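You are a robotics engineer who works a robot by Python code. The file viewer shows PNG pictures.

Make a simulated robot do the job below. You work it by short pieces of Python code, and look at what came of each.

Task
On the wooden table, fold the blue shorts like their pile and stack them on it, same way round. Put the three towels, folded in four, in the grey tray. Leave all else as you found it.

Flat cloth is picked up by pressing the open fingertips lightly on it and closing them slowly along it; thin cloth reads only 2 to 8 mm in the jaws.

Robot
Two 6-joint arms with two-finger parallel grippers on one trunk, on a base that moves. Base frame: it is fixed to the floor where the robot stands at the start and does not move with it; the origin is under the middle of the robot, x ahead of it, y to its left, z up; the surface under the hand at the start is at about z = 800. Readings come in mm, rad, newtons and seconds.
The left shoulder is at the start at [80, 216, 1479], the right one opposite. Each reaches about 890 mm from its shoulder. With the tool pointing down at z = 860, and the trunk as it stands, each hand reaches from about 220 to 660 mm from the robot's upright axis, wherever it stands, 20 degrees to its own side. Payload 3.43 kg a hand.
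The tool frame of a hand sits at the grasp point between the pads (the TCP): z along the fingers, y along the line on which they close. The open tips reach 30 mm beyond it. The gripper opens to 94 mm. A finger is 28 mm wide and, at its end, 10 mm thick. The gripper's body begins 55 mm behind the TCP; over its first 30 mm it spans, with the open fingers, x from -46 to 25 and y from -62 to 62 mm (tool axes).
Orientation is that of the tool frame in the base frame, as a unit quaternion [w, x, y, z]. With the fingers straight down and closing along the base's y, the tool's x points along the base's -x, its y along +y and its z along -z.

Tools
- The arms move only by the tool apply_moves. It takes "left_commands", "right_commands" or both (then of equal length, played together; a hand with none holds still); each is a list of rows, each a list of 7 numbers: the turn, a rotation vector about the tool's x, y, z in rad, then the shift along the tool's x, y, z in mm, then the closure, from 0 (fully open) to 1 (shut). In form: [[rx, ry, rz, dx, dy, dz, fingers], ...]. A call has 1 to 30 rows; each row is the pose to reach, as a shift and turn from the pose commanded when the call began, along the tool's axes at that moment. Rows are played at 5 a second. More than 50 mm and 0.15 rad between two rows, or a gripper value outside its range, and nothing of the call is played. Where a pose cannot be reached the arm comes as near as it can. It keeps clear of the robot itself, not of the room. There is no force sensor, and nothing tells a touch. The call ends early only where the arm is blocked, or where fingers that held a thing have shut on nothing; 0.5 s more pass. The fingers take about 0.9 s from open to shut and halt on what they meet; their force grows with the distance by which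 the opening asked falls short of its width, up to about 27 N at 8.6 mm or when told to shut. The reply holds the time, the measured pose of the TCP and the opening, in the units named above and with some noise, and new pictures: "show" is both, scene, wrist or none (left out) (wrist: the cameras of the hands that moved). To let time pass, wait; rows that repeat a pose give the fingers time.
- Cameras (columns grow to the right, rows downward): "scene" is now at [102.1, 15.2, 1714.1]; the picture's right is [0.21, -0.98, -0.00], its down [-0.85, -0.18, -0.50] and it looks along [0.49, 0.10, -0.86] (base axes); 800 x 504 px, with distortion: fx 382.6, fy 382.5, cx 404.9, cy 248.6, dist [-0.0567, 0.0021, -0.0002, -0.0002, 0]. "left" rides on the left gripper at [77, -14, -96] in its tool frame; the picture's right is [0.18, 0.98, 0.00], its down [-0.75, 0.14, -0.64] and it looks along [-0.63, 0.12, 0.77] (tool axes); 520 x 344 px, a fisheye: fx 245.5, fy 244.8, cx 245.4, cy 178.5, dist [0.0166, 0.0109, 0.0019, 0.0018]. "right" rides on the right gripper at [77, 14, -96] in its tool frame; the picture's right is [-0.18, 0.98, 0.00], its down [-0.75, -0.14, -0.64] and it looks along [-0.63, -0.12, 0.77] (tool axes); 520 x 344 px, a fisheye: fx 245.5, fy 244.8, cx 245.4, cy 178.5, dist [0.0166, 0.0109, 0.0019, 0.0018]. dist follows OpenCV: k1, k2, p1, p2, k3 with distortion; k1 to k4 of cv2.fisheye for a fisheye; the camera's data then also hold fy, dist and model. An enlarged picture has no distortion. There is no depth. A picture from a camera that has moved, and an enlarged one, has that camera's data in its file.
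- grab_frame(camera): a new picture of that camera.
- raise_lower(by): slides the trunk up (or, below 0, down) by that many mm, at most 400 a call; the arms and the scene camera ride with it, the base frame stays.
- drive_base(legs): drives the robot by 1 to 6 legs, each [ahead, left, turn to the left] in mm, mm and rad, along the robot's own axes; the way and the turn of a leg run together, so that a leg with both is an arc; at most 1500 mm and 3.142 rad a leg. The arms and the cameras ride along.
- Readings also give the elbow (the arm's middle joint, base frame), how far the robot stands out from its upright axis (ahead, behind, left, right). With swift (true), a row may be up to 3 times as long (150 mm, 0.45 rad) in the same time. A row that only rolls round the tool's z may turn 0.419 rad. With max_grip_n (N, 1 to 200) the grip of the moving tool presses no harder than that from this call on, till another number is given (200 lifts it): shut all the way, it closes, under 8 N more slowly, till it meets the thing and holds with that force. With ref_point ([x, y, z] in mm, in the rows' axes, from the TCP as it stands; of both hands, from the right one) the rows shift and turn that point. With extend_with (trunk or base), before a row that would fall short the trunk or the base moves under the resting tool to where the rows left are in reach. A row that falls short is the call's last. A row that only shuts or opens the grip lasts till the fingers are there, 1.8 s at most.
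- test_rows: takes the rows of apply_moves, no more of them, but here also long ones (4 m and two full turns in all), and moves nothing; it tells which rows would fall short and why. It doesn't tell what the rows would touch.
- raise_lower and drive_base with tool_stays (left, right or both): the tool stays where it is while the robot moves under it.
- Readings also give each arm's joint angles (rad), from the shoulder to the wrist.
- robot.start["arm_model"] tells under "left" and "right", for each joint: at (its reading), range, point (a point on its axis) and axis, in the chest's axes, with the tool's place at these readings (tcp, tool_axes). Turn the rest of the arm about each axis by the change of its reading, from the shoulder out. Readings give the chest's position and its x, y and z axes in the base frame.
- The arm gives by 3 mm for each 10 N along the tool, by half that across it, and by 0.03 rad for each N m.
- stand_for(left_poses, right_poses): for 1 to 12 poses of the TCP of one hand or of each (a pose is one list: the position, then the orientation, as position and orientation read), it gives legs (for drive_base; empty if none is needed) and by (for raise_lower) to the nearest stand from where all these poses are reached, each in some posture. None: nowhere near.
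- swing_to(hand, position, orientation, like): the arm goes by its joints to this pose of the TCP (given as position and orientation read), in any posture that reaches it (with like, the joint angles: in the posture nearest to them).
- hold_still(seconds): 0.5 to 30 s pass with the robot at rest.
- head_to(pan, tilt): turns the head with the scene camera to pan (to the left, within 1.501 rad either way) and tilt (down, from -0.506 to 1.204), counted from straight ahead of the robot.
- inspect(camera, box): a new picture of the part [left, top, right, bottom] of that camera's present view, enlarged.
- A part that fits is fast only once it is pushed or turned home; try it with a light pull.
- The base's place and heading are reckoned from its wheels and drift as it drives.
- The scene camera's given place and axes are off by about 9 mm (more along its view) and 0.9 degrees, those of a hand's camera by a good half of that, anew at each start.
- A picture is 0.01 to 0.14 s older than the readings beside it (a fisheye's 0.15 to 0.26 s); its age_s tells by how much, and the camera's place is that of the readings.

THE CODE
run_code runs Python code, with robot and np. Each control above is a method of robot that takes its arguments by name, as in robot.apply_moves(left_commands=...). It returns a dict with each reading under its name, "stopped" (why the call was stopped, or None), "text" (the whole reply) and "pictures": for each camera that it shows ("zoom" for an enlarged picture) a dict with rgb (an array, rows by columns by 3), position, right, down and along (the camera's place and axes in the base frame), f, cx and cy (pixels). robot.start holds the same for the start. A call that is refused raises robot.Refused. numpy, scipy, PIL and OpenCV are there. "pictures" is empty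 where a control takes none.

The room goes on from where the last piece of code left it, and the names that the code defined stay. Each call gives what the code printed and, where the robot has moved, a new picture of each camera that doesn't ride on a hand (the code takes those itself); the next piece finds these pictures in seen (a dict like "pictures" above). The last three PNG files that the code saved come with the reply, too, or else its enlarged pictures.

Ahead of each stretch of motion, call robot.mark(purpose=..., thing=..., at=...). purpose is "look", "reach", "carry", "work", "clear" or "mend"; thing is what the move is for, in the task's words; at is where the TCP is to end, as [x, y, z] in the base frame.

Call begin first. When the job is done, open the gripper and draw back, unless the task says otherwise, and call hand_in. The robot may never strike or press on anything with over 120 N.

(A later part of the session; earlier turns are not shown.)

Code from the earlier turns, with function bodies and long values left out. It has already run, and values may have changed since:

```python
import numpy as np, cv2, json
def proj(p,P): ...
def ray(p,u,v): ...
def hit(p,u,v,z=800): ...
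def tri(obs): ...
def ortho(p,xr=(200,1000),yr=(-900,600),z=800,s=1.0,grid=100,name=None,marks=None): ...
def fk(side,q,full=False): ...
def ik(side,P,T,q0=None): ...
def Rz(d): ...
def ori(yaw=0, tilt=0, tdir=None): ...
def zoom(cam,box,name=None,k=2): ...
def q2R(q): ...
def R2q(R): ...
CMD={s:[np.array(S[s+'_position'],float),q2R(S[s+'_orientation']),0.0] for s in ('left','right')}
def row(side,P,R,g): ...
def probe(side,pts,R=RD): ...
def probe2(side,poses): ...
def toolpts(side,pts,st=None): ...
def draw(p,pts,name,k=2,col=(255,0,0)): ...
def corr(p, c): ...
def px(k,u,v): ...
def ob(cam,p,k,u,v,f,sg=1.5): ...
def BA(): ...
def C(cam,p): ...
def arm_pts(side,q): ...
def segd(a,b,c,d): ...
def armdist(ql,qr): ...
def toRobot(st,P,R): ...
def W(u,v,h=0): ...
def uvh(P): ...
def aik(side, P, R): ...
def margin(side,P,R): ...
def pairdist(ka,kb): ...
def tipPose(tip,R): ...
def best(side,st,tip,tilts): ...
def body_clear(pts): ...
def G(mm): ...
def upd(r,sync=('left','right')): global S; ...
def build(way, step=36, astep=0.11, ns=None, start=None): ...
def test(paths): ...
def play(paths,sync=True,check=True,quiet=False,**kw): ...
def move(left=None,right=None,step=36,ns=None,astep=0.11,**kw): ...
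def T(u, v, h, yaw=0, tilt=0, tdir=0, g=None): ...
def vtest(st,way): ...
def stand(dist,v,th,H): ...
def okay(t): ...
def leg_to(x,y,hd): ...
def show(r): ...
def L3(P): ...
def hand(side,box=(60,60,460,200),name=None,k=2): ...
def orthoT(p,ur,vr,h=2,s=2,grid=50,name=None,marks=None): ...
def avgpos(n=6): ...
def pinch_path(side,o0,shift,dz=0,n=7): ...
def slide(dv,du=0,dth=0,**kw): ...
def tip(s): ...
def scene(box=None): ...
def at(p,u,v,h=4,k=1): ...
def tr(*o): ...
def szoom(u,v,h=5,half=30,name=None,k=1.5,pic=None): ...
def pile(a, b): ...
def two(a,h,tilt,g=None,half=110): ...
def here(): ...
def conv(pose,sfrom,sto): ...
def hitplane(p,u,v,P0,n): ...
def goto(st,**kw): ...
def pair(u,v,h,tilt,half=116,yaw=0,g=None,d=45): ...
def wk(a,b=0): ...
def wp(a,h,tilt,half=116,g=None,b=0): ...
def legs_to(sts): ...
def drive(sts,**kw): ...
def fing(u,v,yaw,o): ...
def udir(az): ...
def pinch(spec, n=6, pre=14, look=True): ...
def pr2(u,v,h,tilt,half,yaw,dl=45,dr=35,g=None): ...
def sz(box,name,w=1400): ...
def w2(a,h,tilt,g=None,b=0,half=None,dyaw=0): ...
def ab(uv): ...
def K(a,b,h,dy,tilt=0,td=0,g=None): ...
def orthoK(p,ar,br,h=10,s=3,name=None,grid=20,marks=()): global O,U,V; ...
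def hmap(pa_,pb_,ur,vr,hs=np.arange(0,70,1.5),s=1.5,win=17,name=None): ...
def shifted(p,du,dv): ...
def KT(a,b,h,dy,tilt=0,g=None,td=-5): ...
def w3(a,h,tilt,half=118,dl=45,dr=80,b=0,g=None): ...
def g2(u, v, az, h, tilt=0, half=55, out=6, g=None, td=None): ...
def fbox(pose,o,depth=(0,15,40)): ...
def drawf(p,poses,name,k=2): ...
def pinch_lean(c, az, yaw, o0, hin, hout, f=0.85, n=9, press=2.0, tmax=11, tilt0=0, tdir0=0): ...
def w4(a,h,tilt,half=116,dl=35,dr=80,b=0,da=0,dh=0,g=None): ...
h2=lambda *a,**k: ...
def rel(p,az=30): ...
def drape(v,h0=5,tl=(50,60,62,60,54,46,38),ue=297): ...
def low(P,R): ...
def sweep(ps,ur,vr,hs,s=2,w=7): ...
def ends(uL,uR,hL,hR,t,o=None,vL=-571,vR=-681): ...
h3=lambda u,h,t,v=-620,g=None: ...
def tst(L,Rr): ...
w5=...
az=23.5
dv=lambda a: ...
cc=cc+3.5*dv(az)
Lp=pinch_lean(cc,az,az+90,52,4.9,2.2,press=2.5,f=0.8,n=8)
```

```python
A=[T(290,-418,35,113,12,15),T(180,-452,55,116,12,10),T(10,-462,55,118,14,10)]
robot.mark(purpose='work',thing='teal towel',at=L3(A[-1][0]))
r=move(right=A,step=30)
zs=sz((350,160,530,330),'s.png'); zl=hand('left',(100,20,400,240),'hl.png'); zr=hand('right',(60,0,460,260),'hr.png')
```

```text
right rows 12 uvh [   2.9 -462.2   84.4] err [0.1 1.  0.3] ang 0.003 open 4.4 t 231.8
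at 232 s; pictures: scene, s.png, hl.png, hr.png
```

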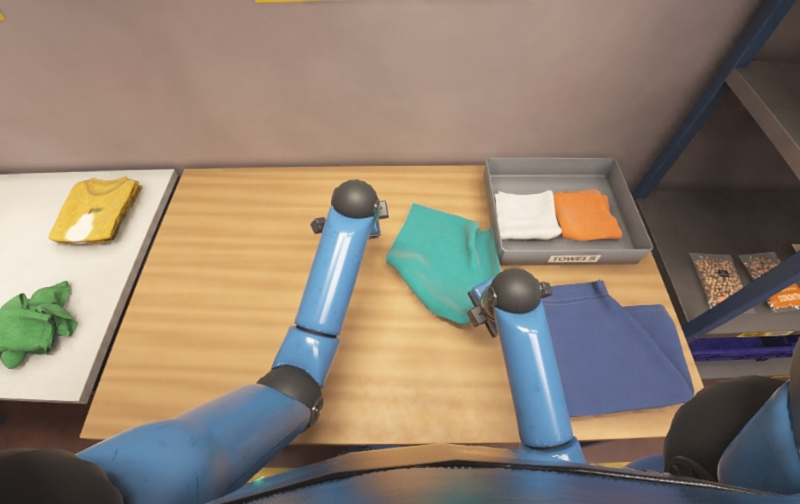

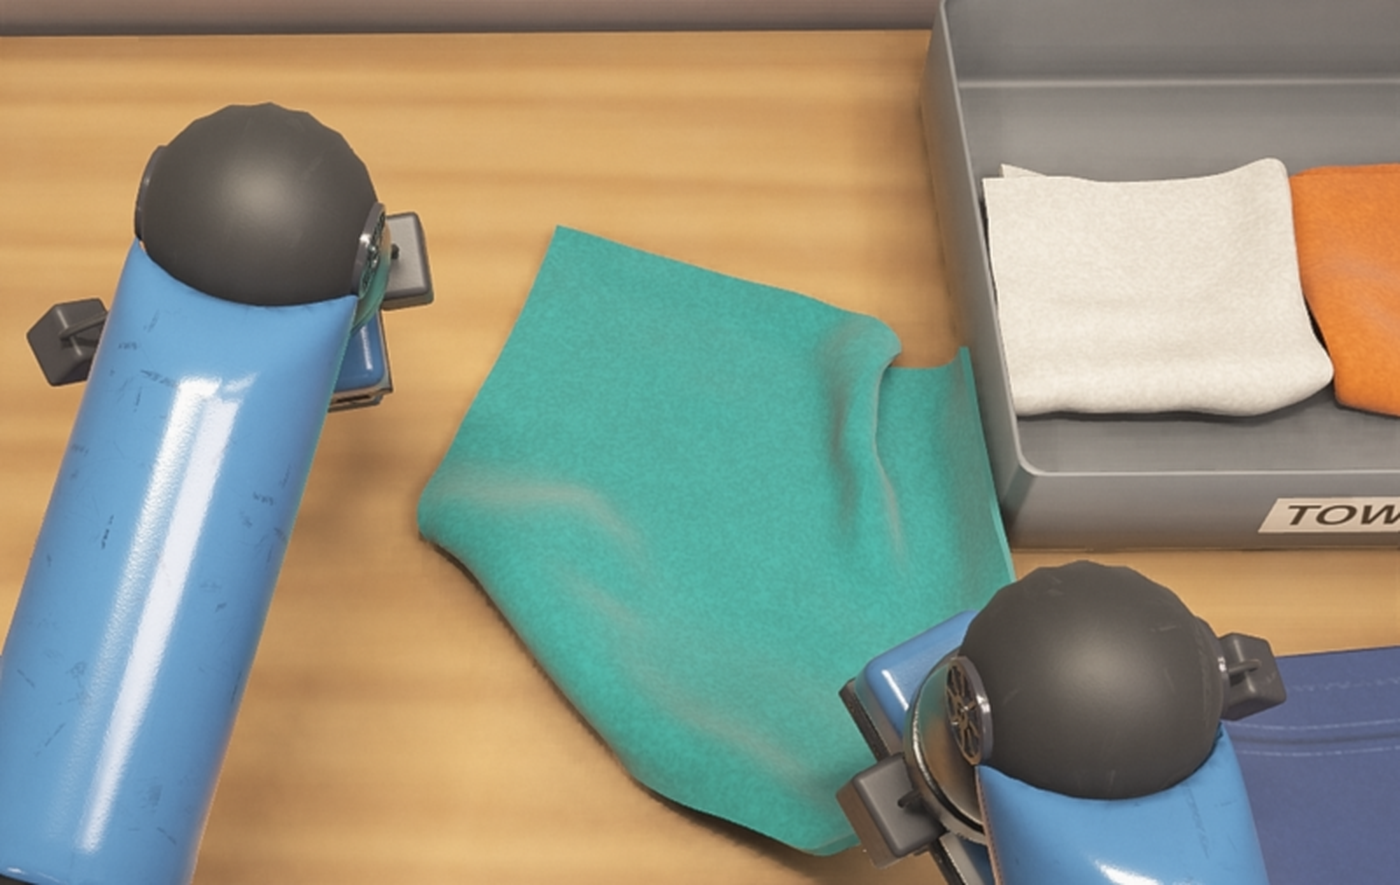

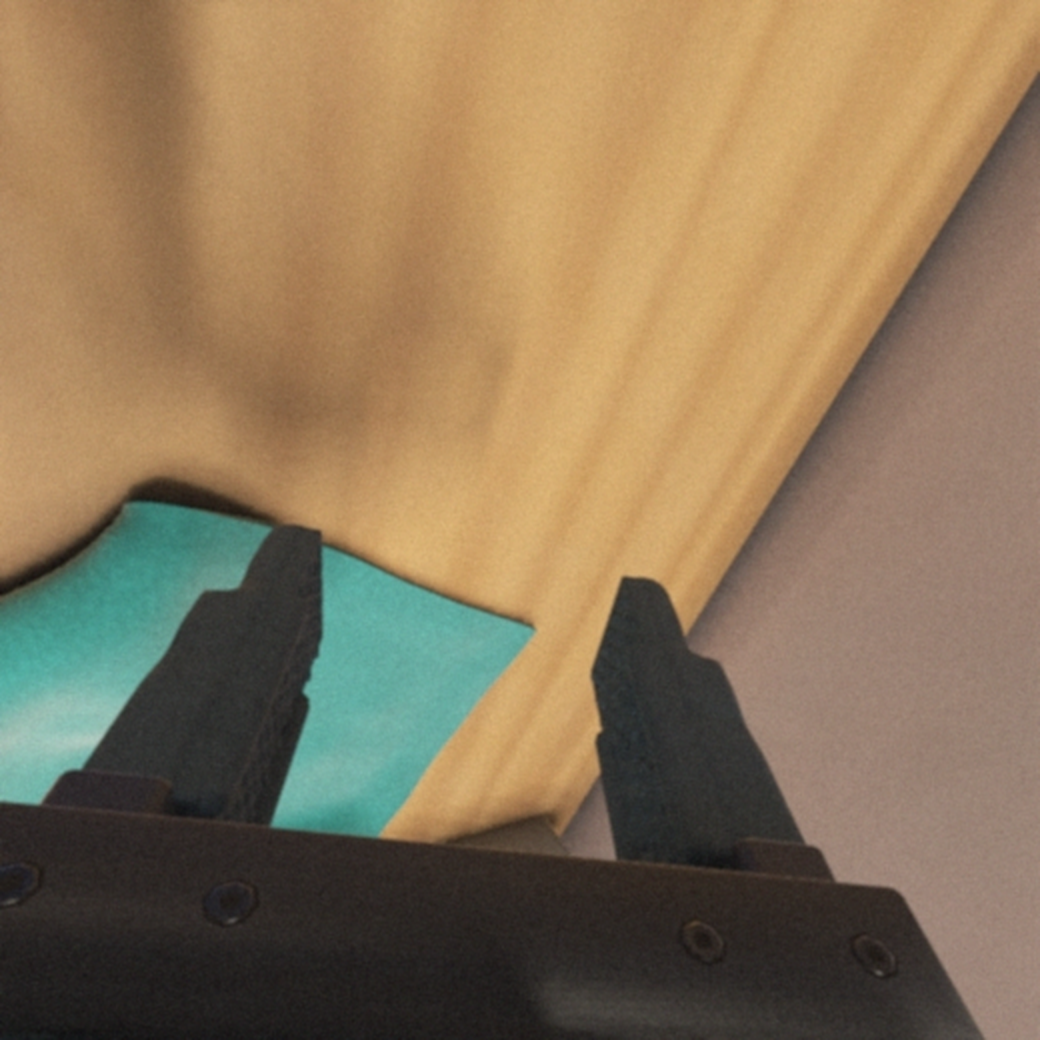

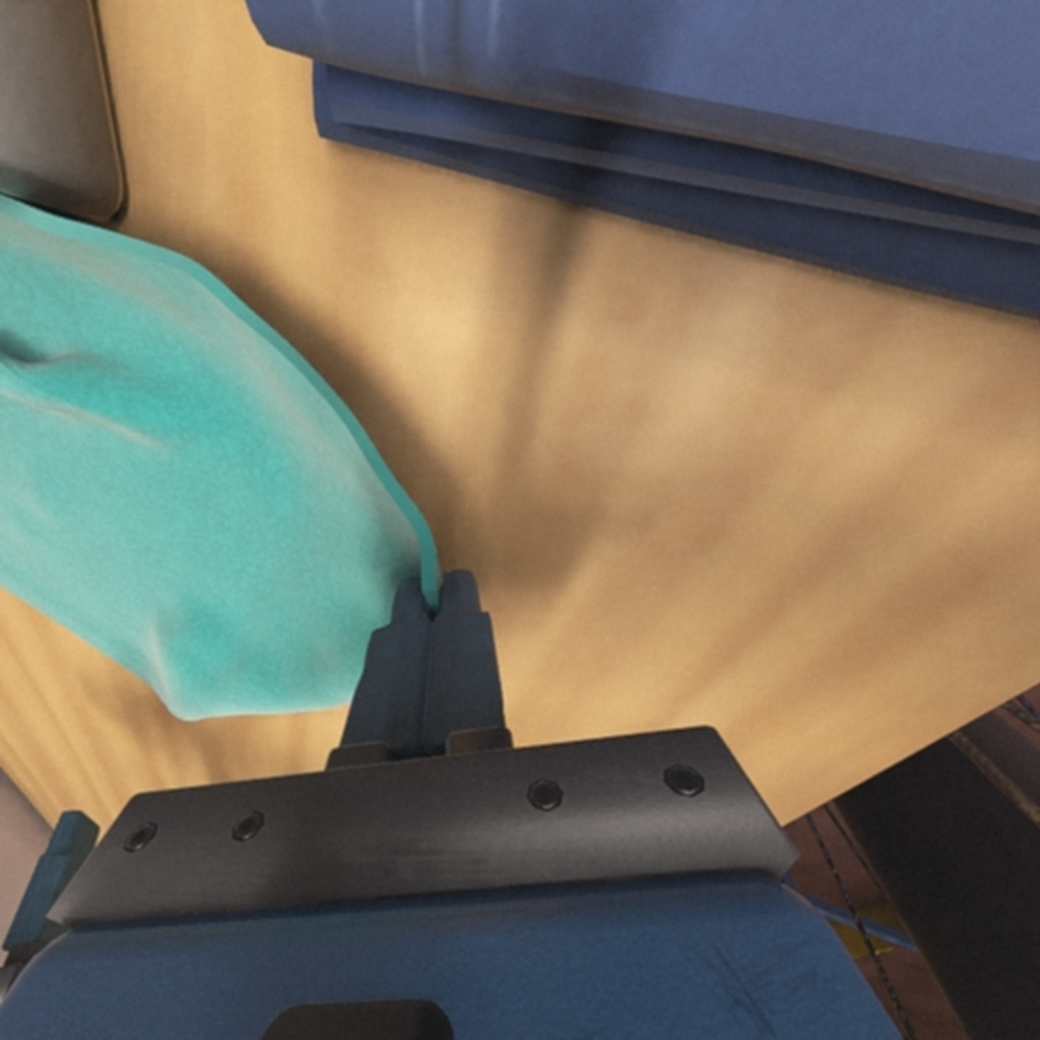

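```python
print(at(zs,557,227,4,1.75),at(zs,968,348,25,1.75),at(zs,420,530,10,1.75),at(zs,640,780,10,1.75))
for e in [(-75,-345),(-60,-345),(-60,-370),(-40,-340)]:
    print(e,tst(None,[T(-30,-415,42,110,12,5),T(*e,16,100,10,0)]))
```

```text
[ 354. -322.    4.] [ 263. -520.   25.] [ 168. -258.   10.] [  43. -357.   10.]
(-75, -345) every row is in reach
(-60, -345) every row is in reach
(-60, -370) every row is in reach
(-40, -340) every row is in reach
at 232 s; pictures: scene
```

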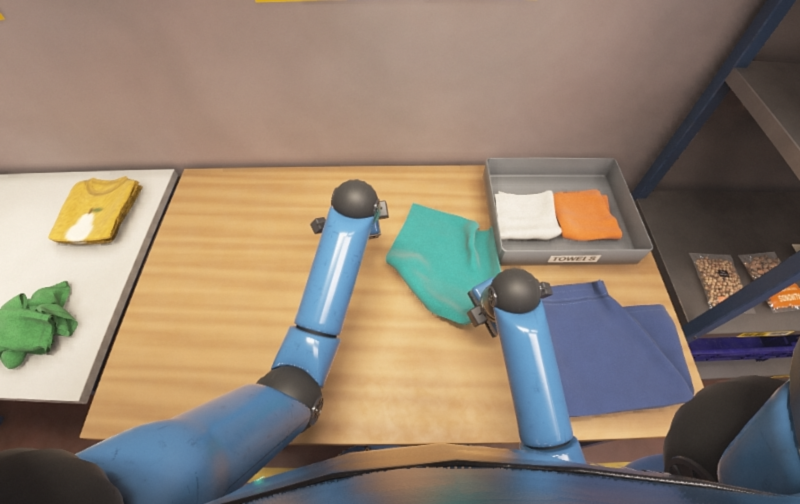

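```python
for e in [(-130,-380),(-130,-400),(-115,-380),(-140,-370)]:
    print(e,[tst(None,[T(-50,-420,42,110,10,5),T(*e,18,105,t_,0)])[:90] for t_ in (0,8)])
```

```text
(-130, -380) ['every row is in reach', 'every row is in reach']
(-130, -400) ['every row is in reach', 'every row is in reach']
(-115, -380) ['every row is in reach', 'every row is in reach']
(-140, -370) ['every row is in reach', 'every row is in reach']
at 232 s; pictures: scene
```

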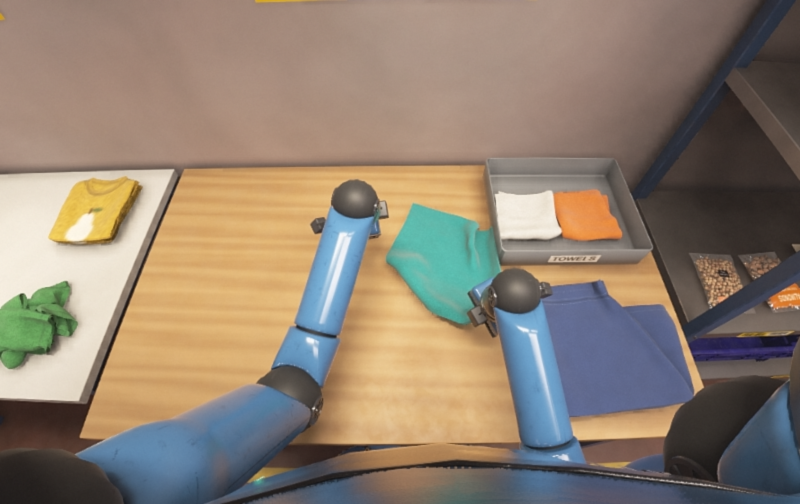

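```python
A=[T(-50,-420,45,110,10,5),T(-135,-372,22,102,4,0)]
robot.mark(purpose='work',thing='teal towel',at=L3(A[-1][0]))
r=move(right=A,step=30)
zs=sz((340,190,540,400),'s.png'); zl=hand('left',(40,0,400,240),'hl.png')
```

```text
right rows 7 uvh [-137.6 -372.1   51.6] err [-0.5 -0.1 -0.3] ang 0.003 open 4.4 t 233.8
at 234 s; pictures: scene, s.png, hl.png
```

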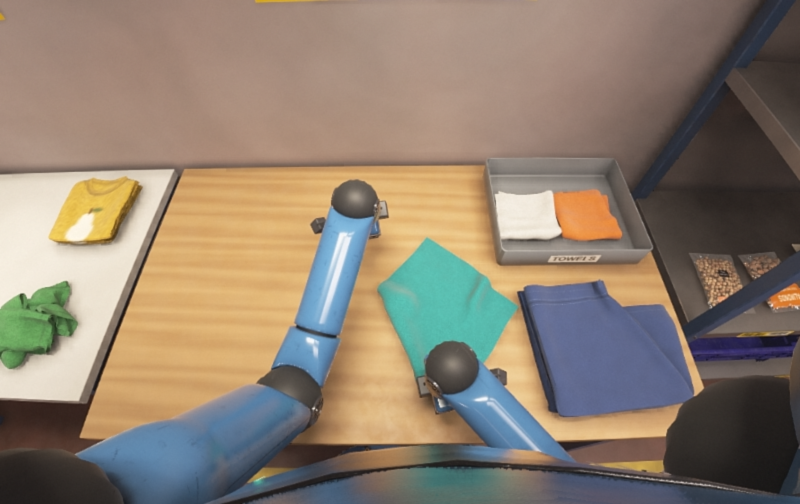

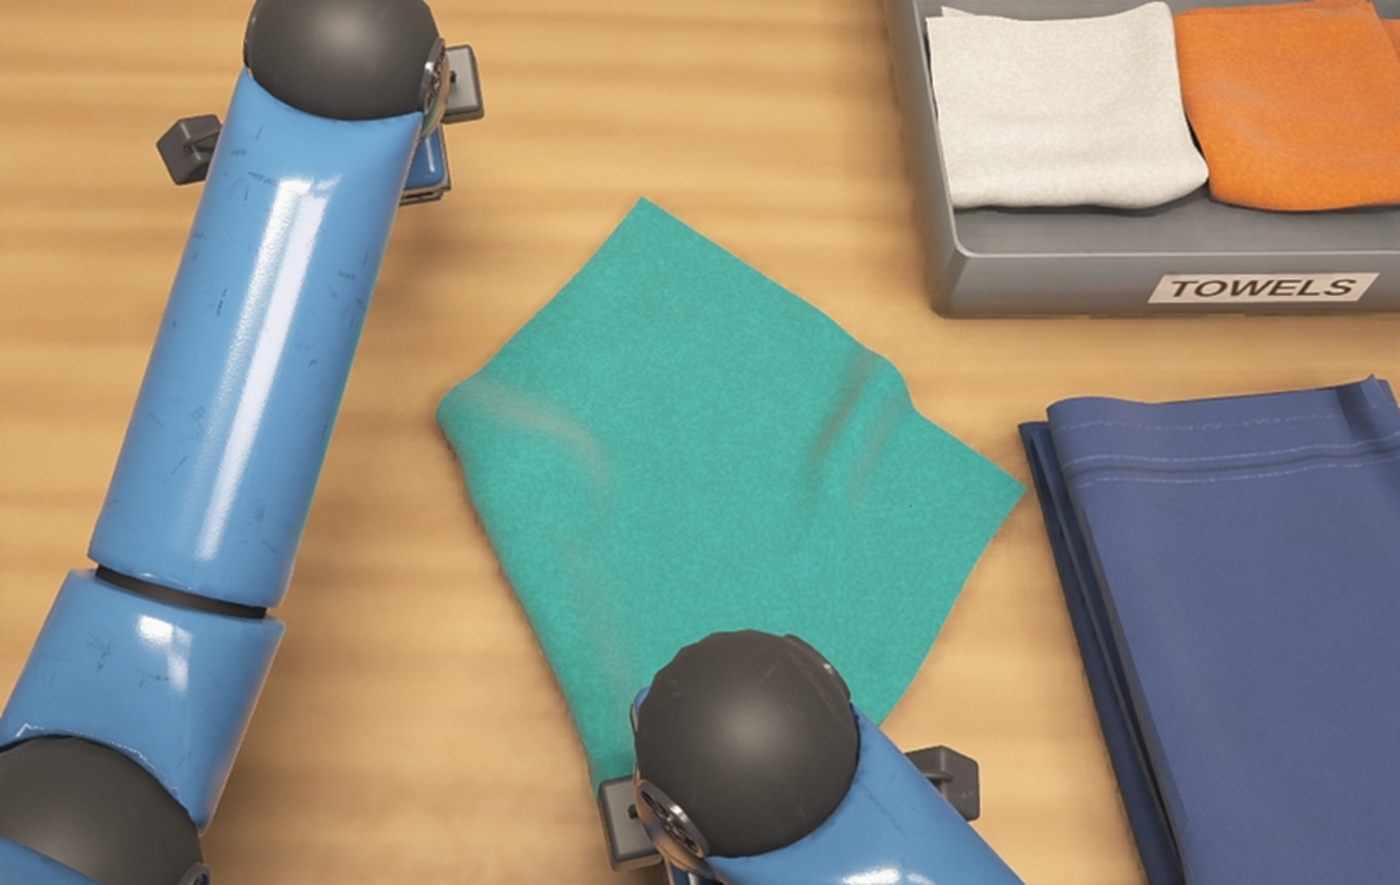

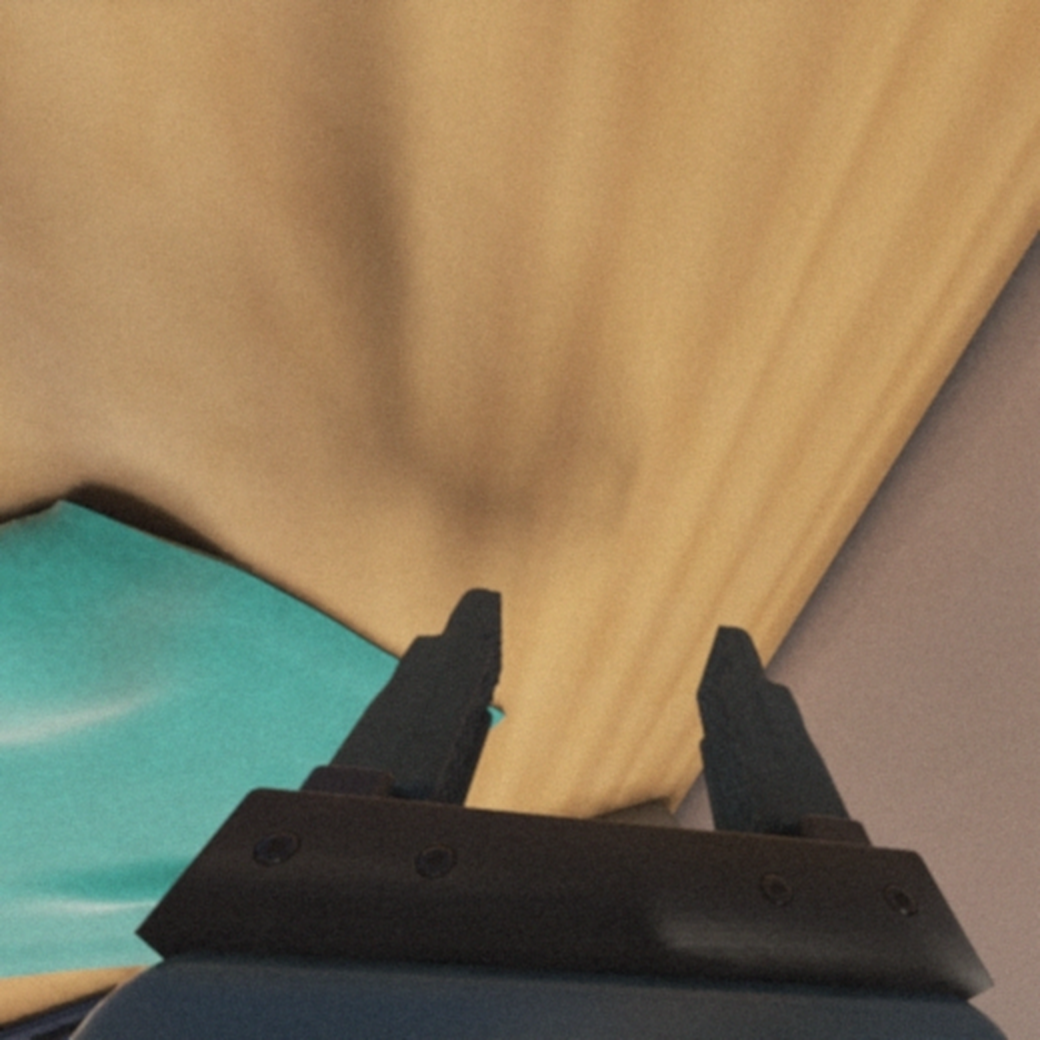

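```python
C3=at(zs,642,198,5,1.75); C4=at(zs,1026,488,5,1.75); print(C3,C4,'pile',at(zs,1020,425,6,1.75),at(zs,1050,530,6,1.75),at(zs,1047,412,35,1.75))
e=lambda q,c: np.degrees(np.arctan2(*(at(zs,*q,5,1.75)-c)[1::-1]))
print(e((520,335),C3),e((800,300),C3),e((920,412),C4),e((965,585),C4))
for t_ in (0,2.6,5):
    az3=-178; c3=C3[:2]+23*dv(az3)
    print(t_,tst([T(*c3,2,az3+90,t_,az3)],None))
```

```text
[ 243. -357.    5.] [  55. -561.    5.] pile [  92. -563.    6.] [  30. -570.    6.] [  85. -569.   35.]
142.84170321510305 -128.26951606538435 49.12759170251173 144.46232220802563
0 left hand would fall short: row 1 (row 1: the arm is stretched; short by 17.0 mm and 0.052 rad; the last pose is in reach with the trunk moved by -50.0 mm; with extend_with the robot looks for a place from which the rows are in re
2.6 left hand would fall short: row 1 (row 1: the arm is stretched; short by 23.0 mm and 0.07 rad; the last pose is in reach with the trunk moved by -100.0 mm; with extend_with the robot looks for a place from which the rows are in re
5 left hand would fall short: row 1 (row 1: the arm is stretched; short by 29.0 mm and 0.105 rad; the last pose is in reach with the trunk moved by -100.0 mm; with extend_with the robot looks for a place from which the rows are in r
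at 234 s; pictures: scene
```

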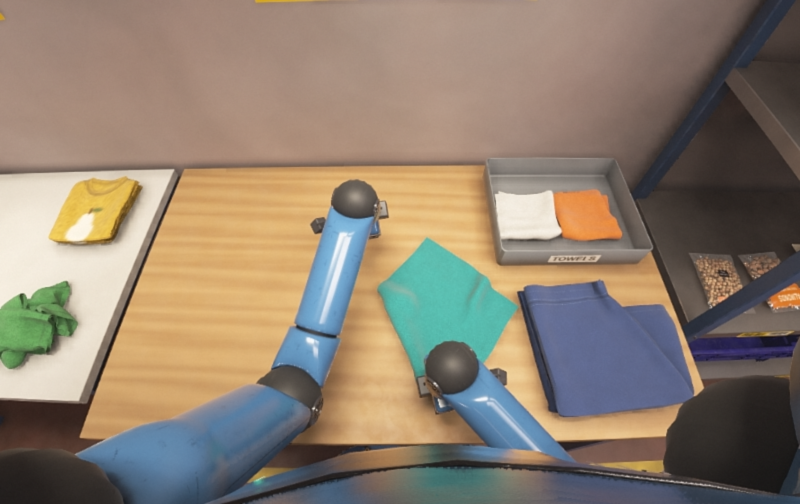

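```python
WC=(60,-335)
stF=stand(177,-400,5,1360)
az3=187.; c3=C3[:2]+23*dv(az3)
Lp=pinch_lean(c3,az3,az3+90,52,4.9,2.2,press=2.5,f=0.8,n=8)
print(vtest(stF,{'left':Lp[::2]}))
print(vtest(stand(177,-420,4,1360),{'left':Lp[::2]}))
```

```text
left hand would fall short: row 5 (row 5: the arm is stretched; short by 2.0 mm and 0.07 rad; the last pose is in reach with the trunk moved by -50.0 mm; with extend_with the robot looks for a place from which the rows are in reach)
every row is in reach
at 234 s; pictures: scene
```

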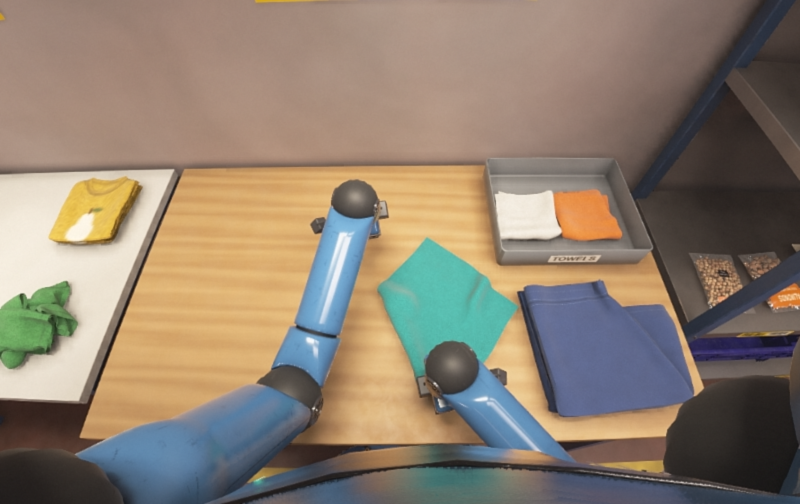

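```python
stF=stand(177,-425,4,1360)
for WCn in [(60,-335),(60,-355)]:
    WC=WCn
    k=dict(dl=45,dr=45)
    A=[w4(140,330,48,**k),w4(108,285,46,**k),w4(42,245,42,**k),w4(-35,190,36,**k),w4(-105,128,28,**k),w4(-40,100,20,**k),w4(55,14,0,**k),(KT(20,105,80,-25,12),KT(75,-95,80,90,12)),(KT(-25,62,72,-12,14),KT(80,-55,72,138,14)),g2(*wk(10,0),66,6),g2(*wk(10,0),66,110,20,td=30),g2(wk(10,0)[0]+50,wk(10,0)[1],30,215,42)]
    print(WCn,vtest(stF,{'left':[a[0] for a in A],'right':[a[1] for a in A]})[:200])
```

```text
(60, -335) right hand would fall short: row 5 (row 5: the arm would meet the robot's body; short by 7.0 mm and 0.017 rad; the last pose is in reach with the trunk moved by 100.0 mm; with extend_with the robot lo
(60, -355) every row is in reach
at 234 s; pictures: scene
```

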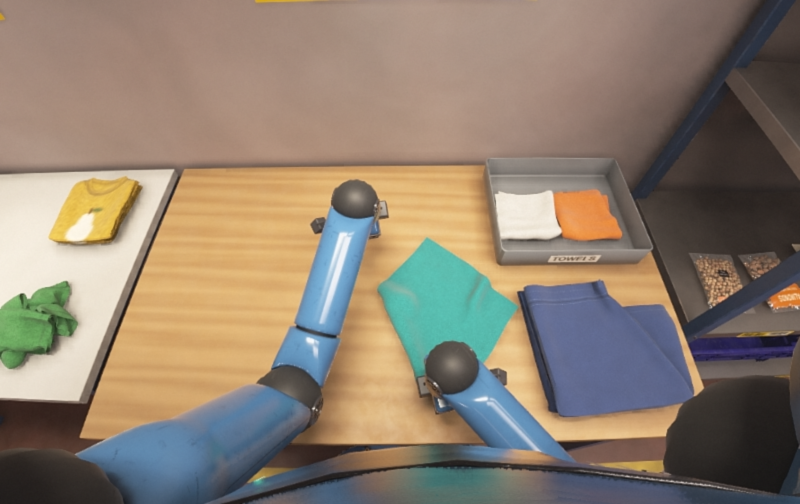

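```python
WC=(70,-340)
robot.mark(purpose='clear',thing='teal towel',at=L3(T(-110,-385,80,85,10,0)[0]))
r=move(right=[T(-143,-373,24,102,4,0,G(52)),T(-110,-385,80,85,10,0)],ns=[3,0])
robot.mark(purpose='reach',thing='teal towel',at=L3(T(*c3,2,az3+90,2.6,az3)[0]))
r=drive([stF]); print(tip('left'),tip('right'))
for s in CMD: CMD[s][2]=G(52)
r=move(left=[T(c3[0]+2,c3[1]+8,60,-82,12,0),T(*c3,24,az3+90,0,az3)],right=[T(-40,-490,75,48,6,0),T(45,-480,60,12,0,0)],step=30,sync=False)
zl=hand('left',(150,70,350,230),None)
drawf(zl,[(T(*c3,3,az3+90,2.6,az3),52)],'hl.png'); zs=sz((300,180,500,380),'s.png')
```

```text
right rows 7 uvh [-114.5 -384.1  110.1] err [0.8 0.8 0.6] ang 0.007 open 51.9 t 235.7
None base [-405. -427.] 4.2 H 1359.9 t 237.6
[ 221.00980549 -354.5428749   113.9404866 ] [-112.10774961 -505.04432347   79.64649355]
left rows 12 uvh [ 220.7 -359.    54.1] err [0.6 0.8 0.1] ang 0.005 open 51.4 t 240.5
right rows 12 uvh [  45.1 -479.3   90. ] err [0.1 0.7 0. ] ang 0.003 open 51.9 t 240.5
at 241 s; pictures: scene, hl.png, s.png
```

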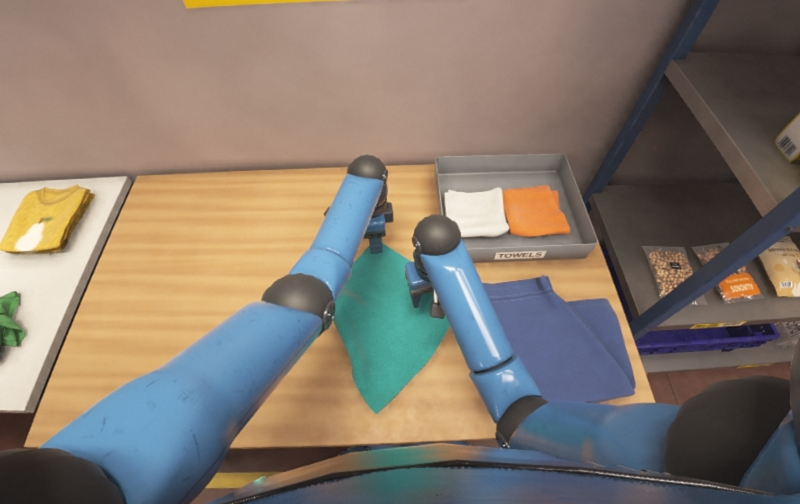

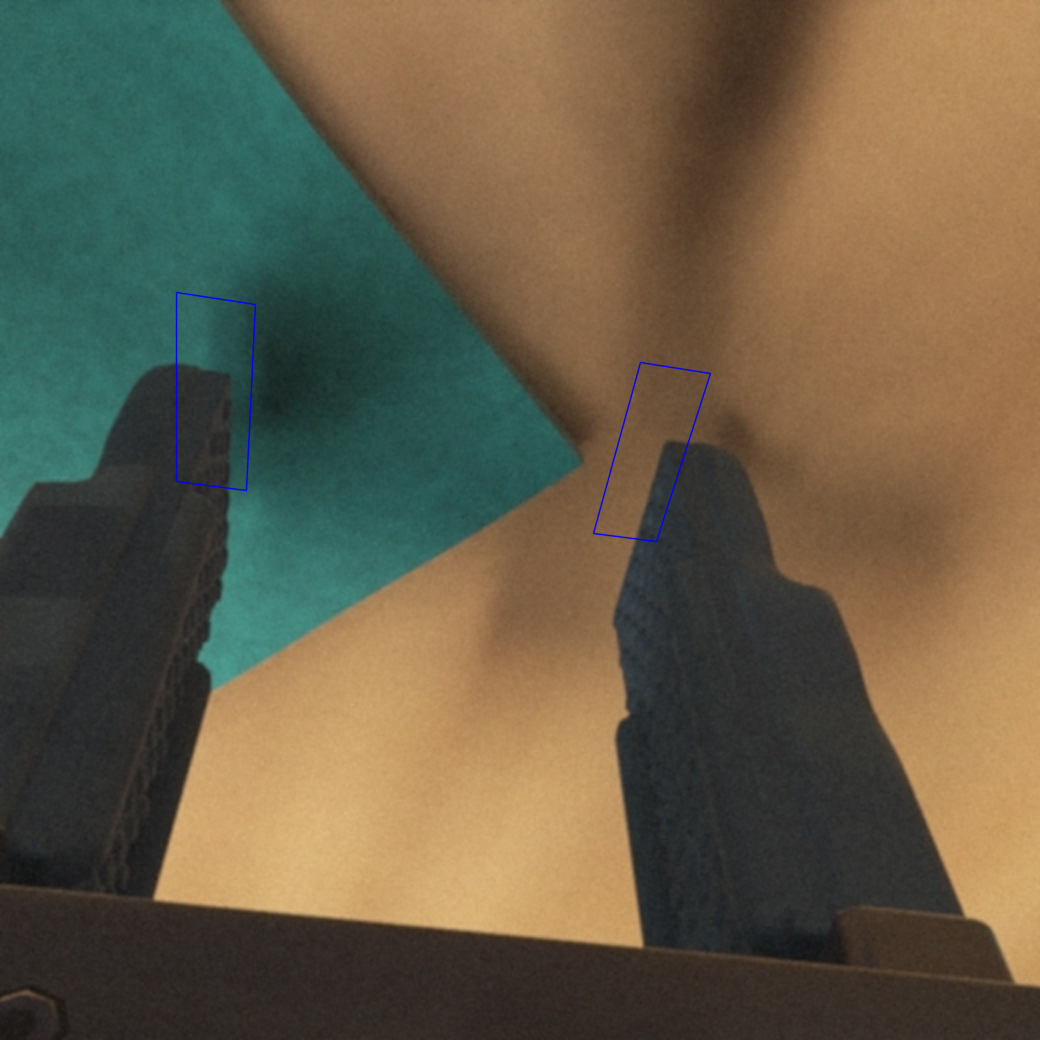

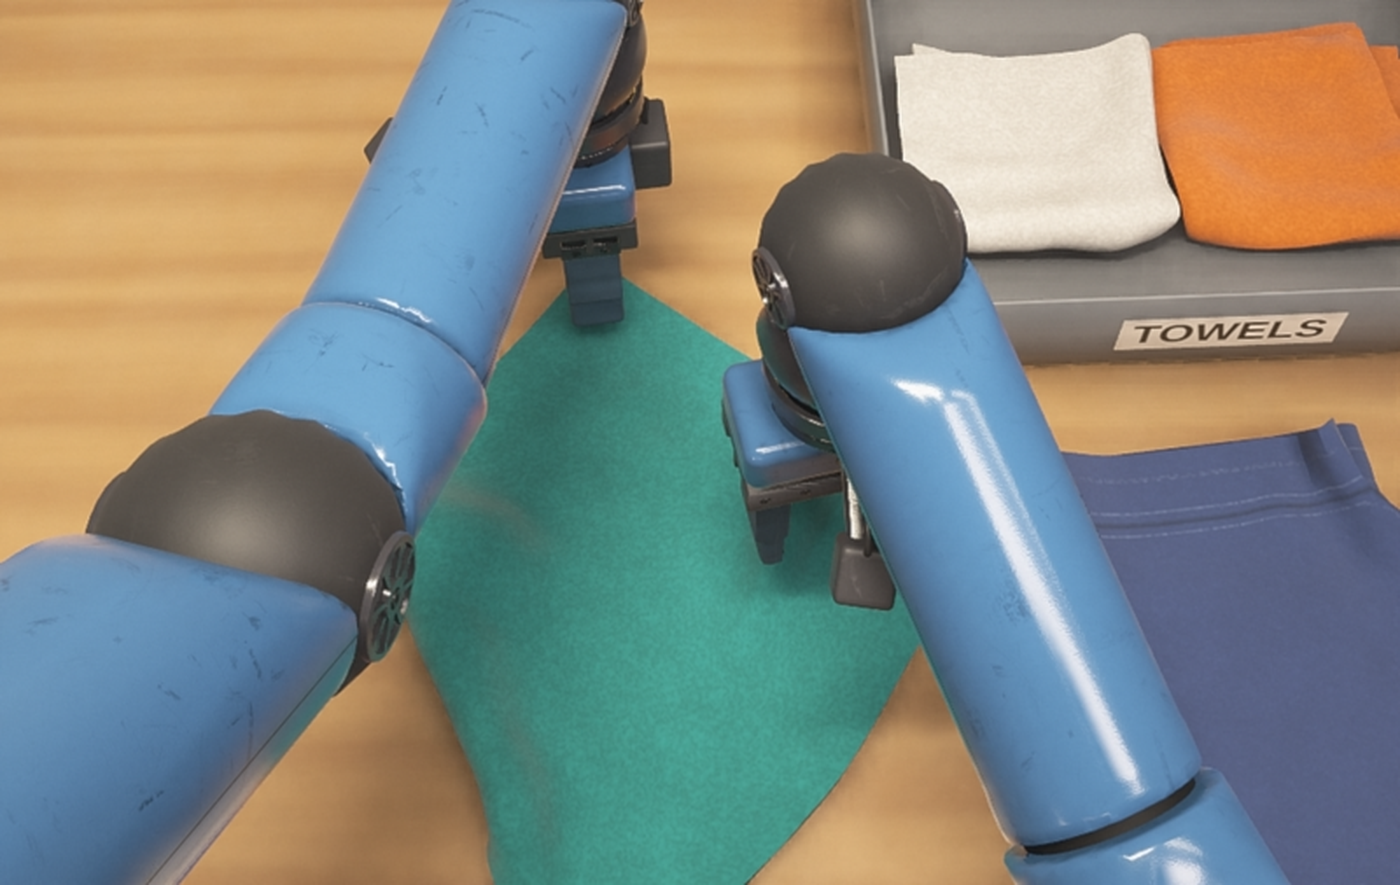

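```python
c3=c3+2*dv(az3)
Lp=pinch_lean(c3,az3,az3+90,52,4.9,2.2,press=2.5,f=0.8,n=8)
pa=build({'left':[Lp[0]]},step=10)
pa['left']=[(p,R,G(52)) for p,R,g in pa['left']]+[Lp[0]]+Lp[1:]
r=play(pa,sync=False); print(tip('left'))
zl=hand('left',(150,70,350,230),'hl.png')
```

```text
left rows 13 uvh [ 208.4 -360.6   33.8] err [0.7 0.7 3.2] ang 0.003 open 6.7 t 244.1
[ 203.50410823 -361.28390924    4.20428573]
at 244 s; pictures: scene, hl.png
```

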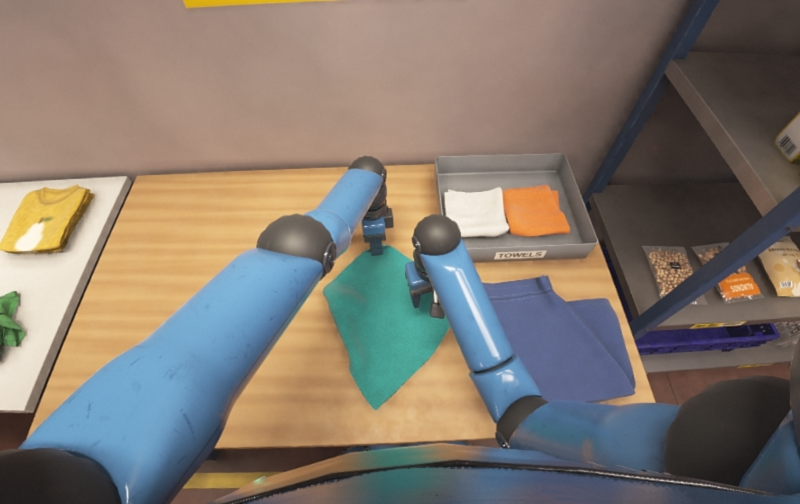

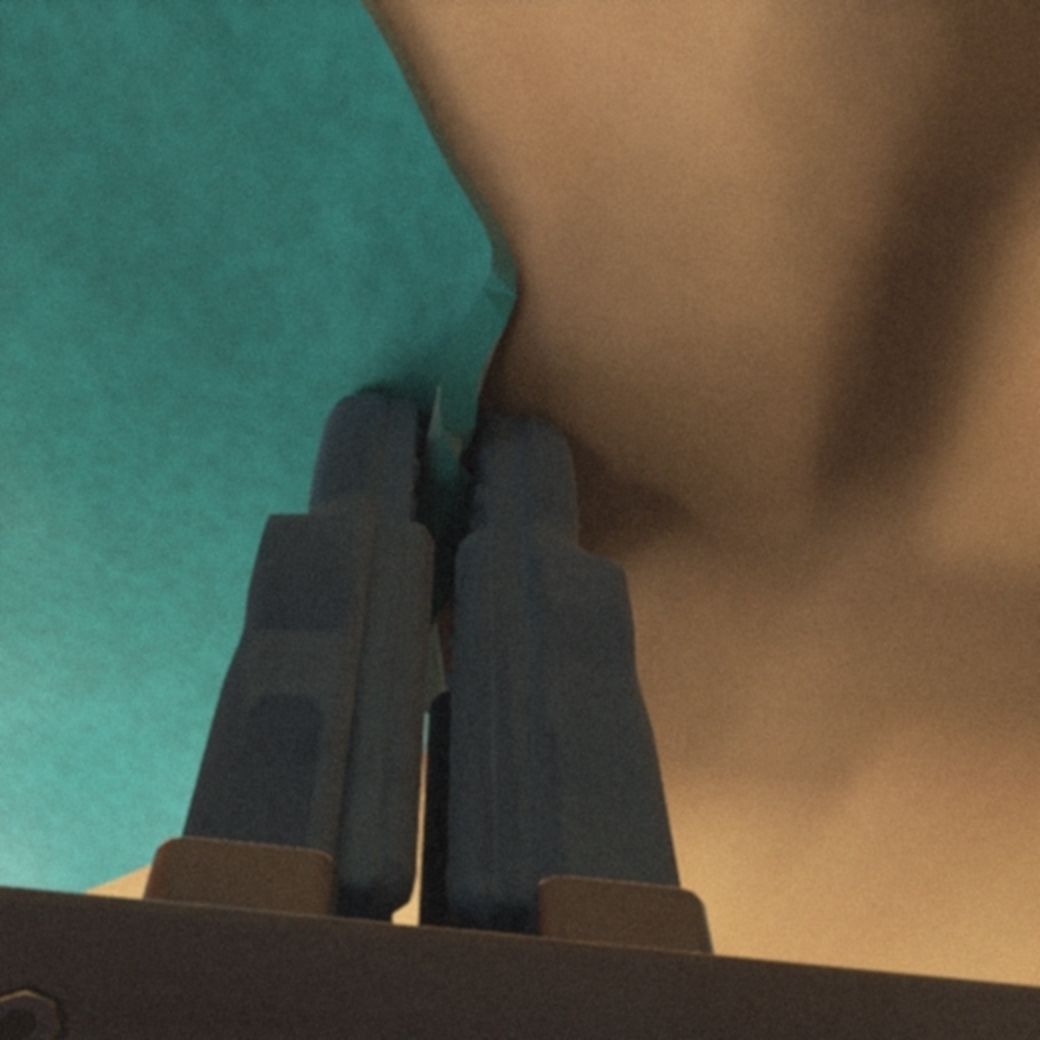

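```python
A=[T(208,-345,28,-82,0,0),T(225,-265,48,-78,12,0)]
robot.mark(purpose='work',thing='teal towel',at=L3(A[-1][0]))
r=move(left=A,step=26)
zr=hand('right',(100,20,400,240),'hr.png'); zs=sz((300,180,500,380),'s.png')
```

```text
left rows 6 uvh [ 218.5 -265.1   77. ] err [-0.3 -0.1 -0.3] ang 0.004 open 4.2 t 246.4
at 246 s; pictures: scene, hr.png, s.png
```

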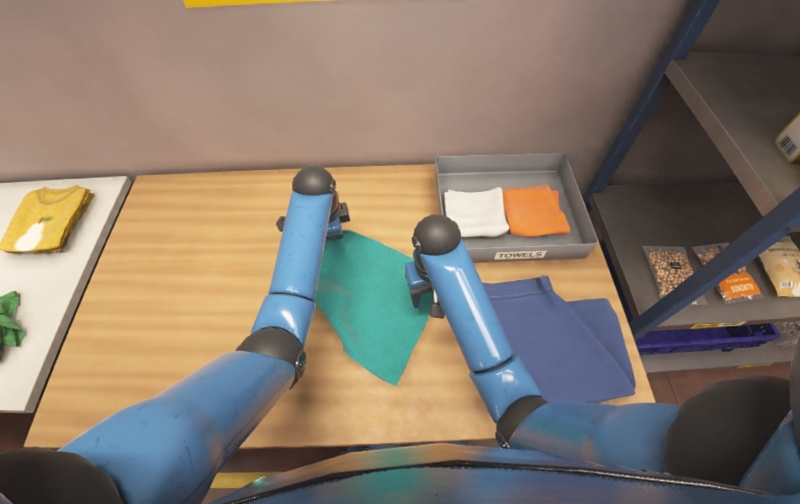

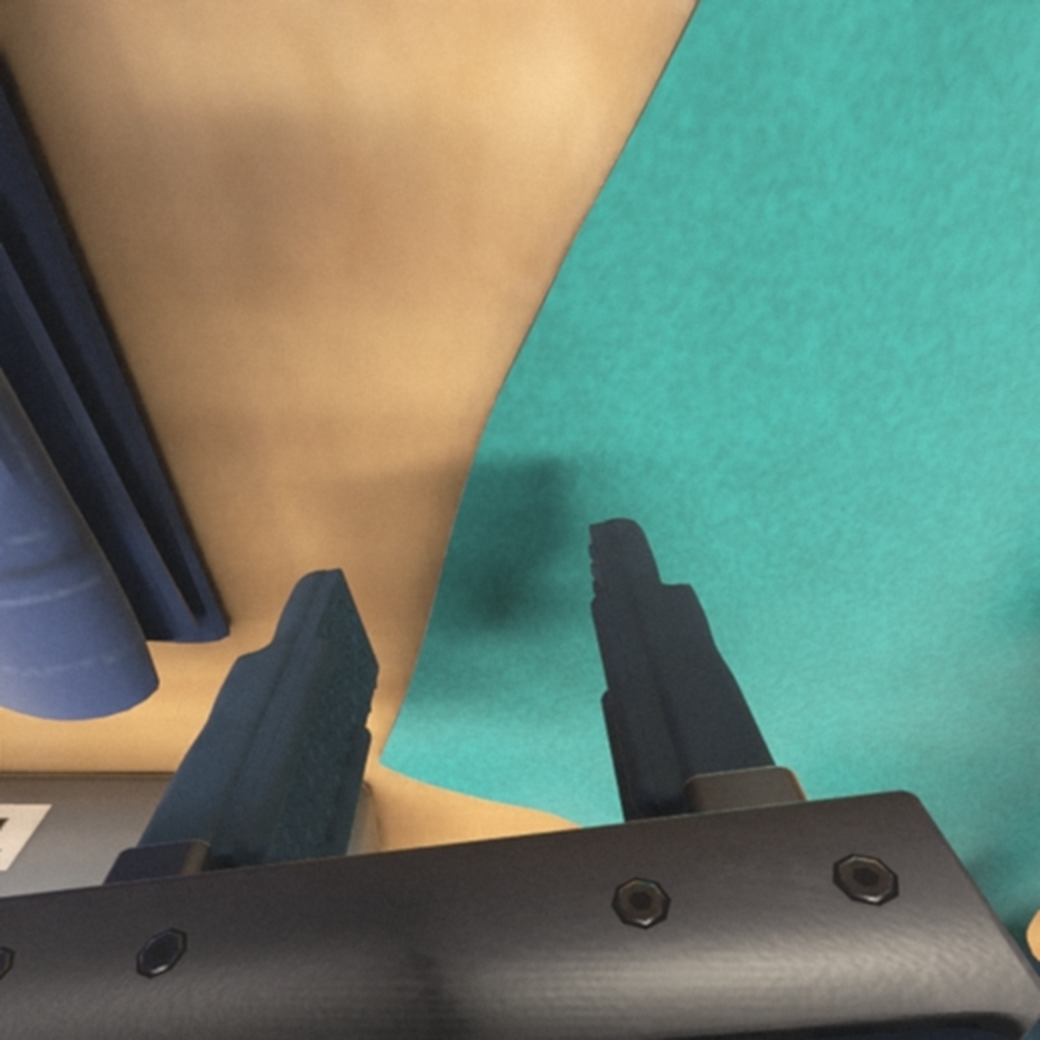

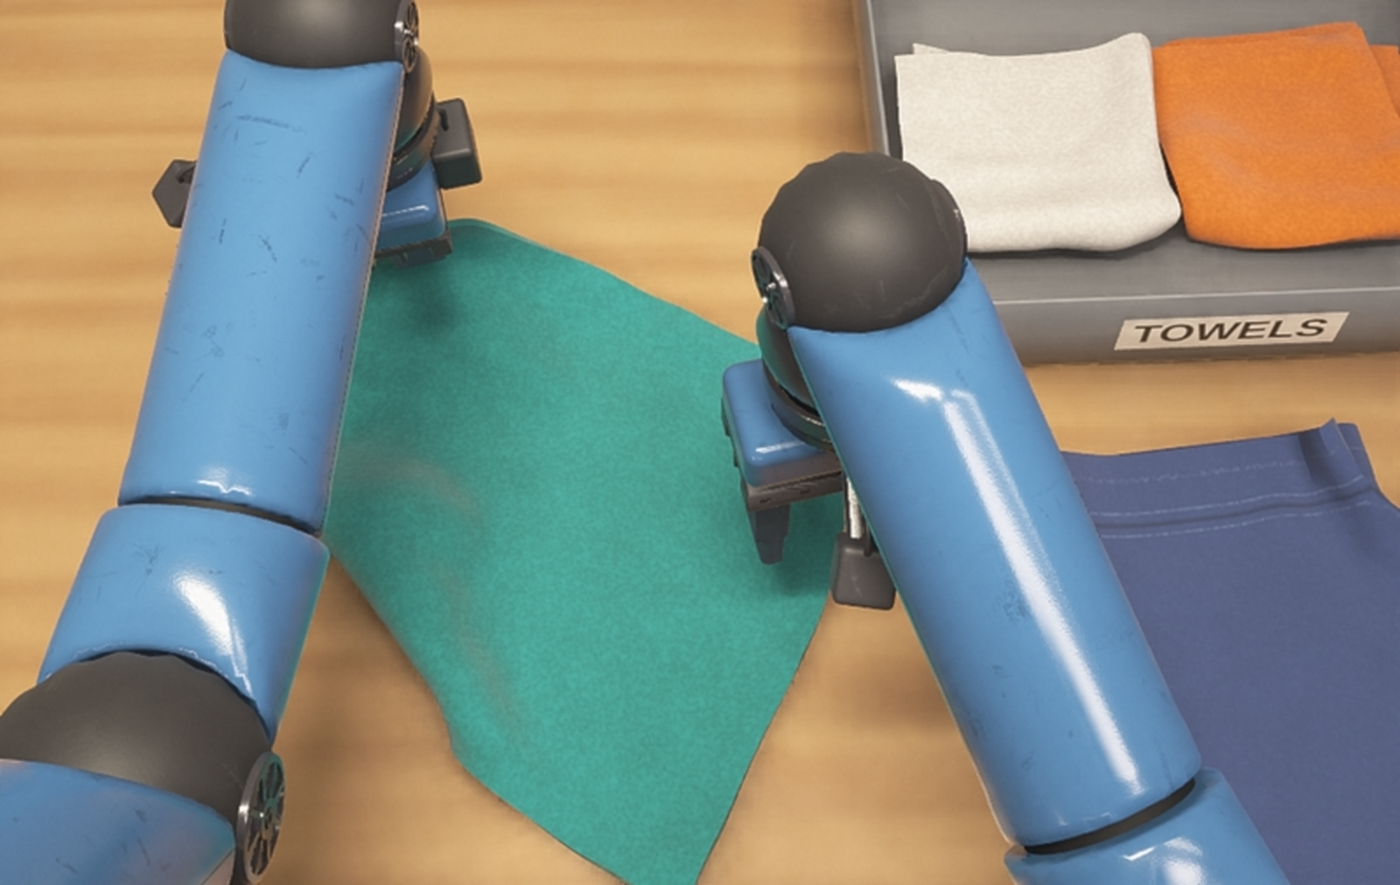

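```python
C4=at(zr,381,764,5,2); e=lambda q: np.degrees(np.arctan2(*(at(zr,*q,5,2)-C4)[1::-1]))
a1,a2=e((570,825)),e((435,600)); print(C4,a1,a2, 'tray',at(zr,372,785,2,2),at(zr,100,773,2,2))
az4=(a1+a2)/2; c4=C4[:2]+24.5*dv(az4); print(az4,c4)
print(np.round(fing(*c4,az4-90,52)))
p=T(*c4,2,az4-90,2.6,az4); print([q.tolist() for q in low(p[0],p[1])])
zl=hand('left',(150,70,350,230),'hl.png')
```

```text
[ 153. -517.    5.] 65.83337015701451 162.95096902789018 tray [ 168. -523.    2.] [ 164. -633.    2.]
114.39216959245235 [ 142.88199083 -494.68686731]
[[ 145. -533.]
 [ 141. -524.]
 [ 119. -477.]
 [ 115. -468.]
 [ 170. -522.]
 [ 166. -513.]
 [ 145. -465.]
 [ 141. -456.]]
[[96.0, -452.0, 90.0], [97.0, -453.0, 120.0], [147.0, -565.0, 84.0], [148.0, -566.0, 114.0], [161.0, -423.0, 90.0], [161.0, -424.0, 120.0], [212.0, -536.0, 84.0], [213.0, -537.0, 114.0]]
at 246 s; pictures: hl.png
```

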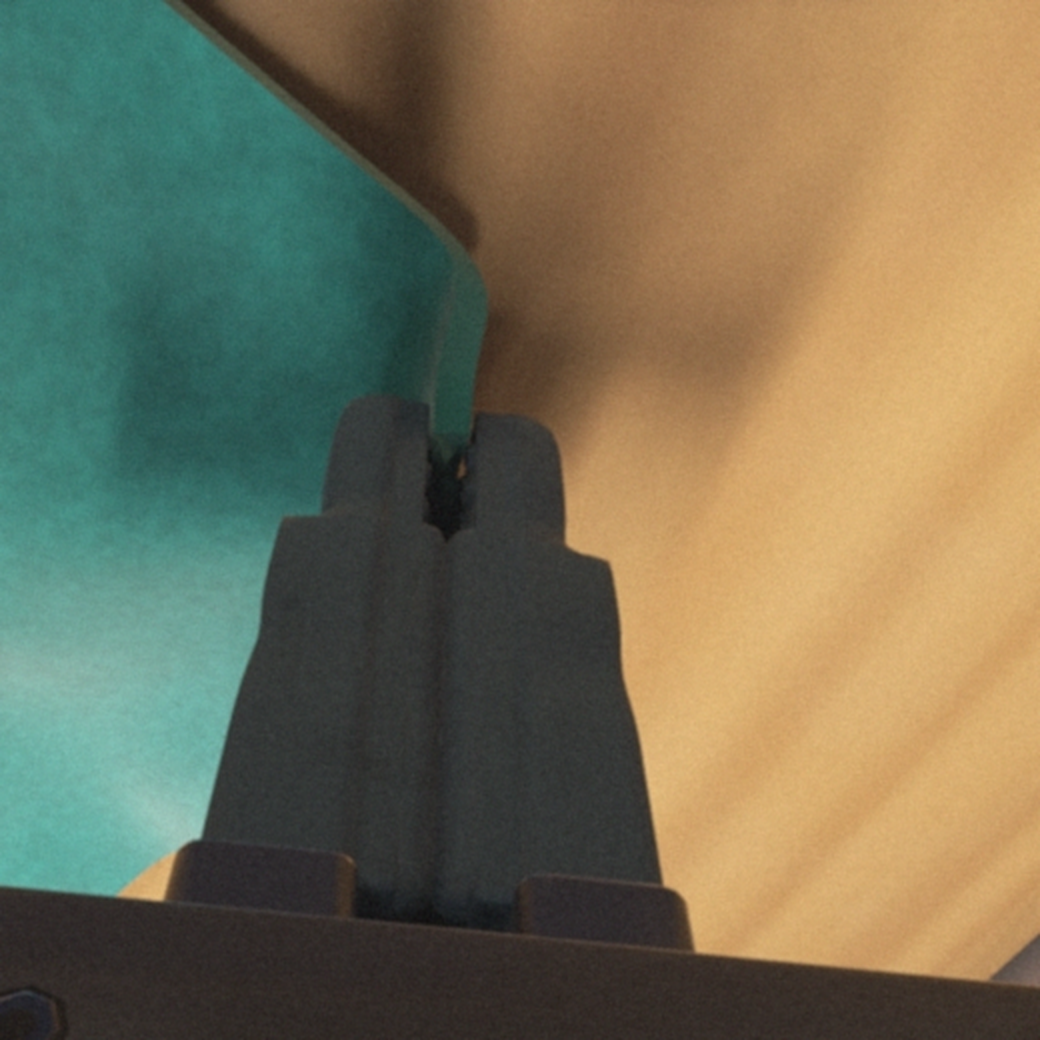

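```python
A=[T(192,-192,48,-70,12,0)]
robot.mark(purpose='work',thing='teal towel',at=L3(A[-1][0]))
r=move(left=A,right=[T(95,-462,58,30,0,0)],step=24)
zr=hand('right',(100,20,400,240),'hr.png'); zs=sz((290,180,490,380),'s.png')
```

```text
left rows 4 uvh [ 185.5 -192.1   77.7] err [-0.3 -0.1  0.4] ang 0.008 open 4.2 t 247.8
right rows 4 uvh [  95.2 -461.8   87.9] err [ 0.3  0.2 -0.1] ang 0.002 open 51.9 t 247.8
at 248 s; pictures: scene, hr.png, s.png
```

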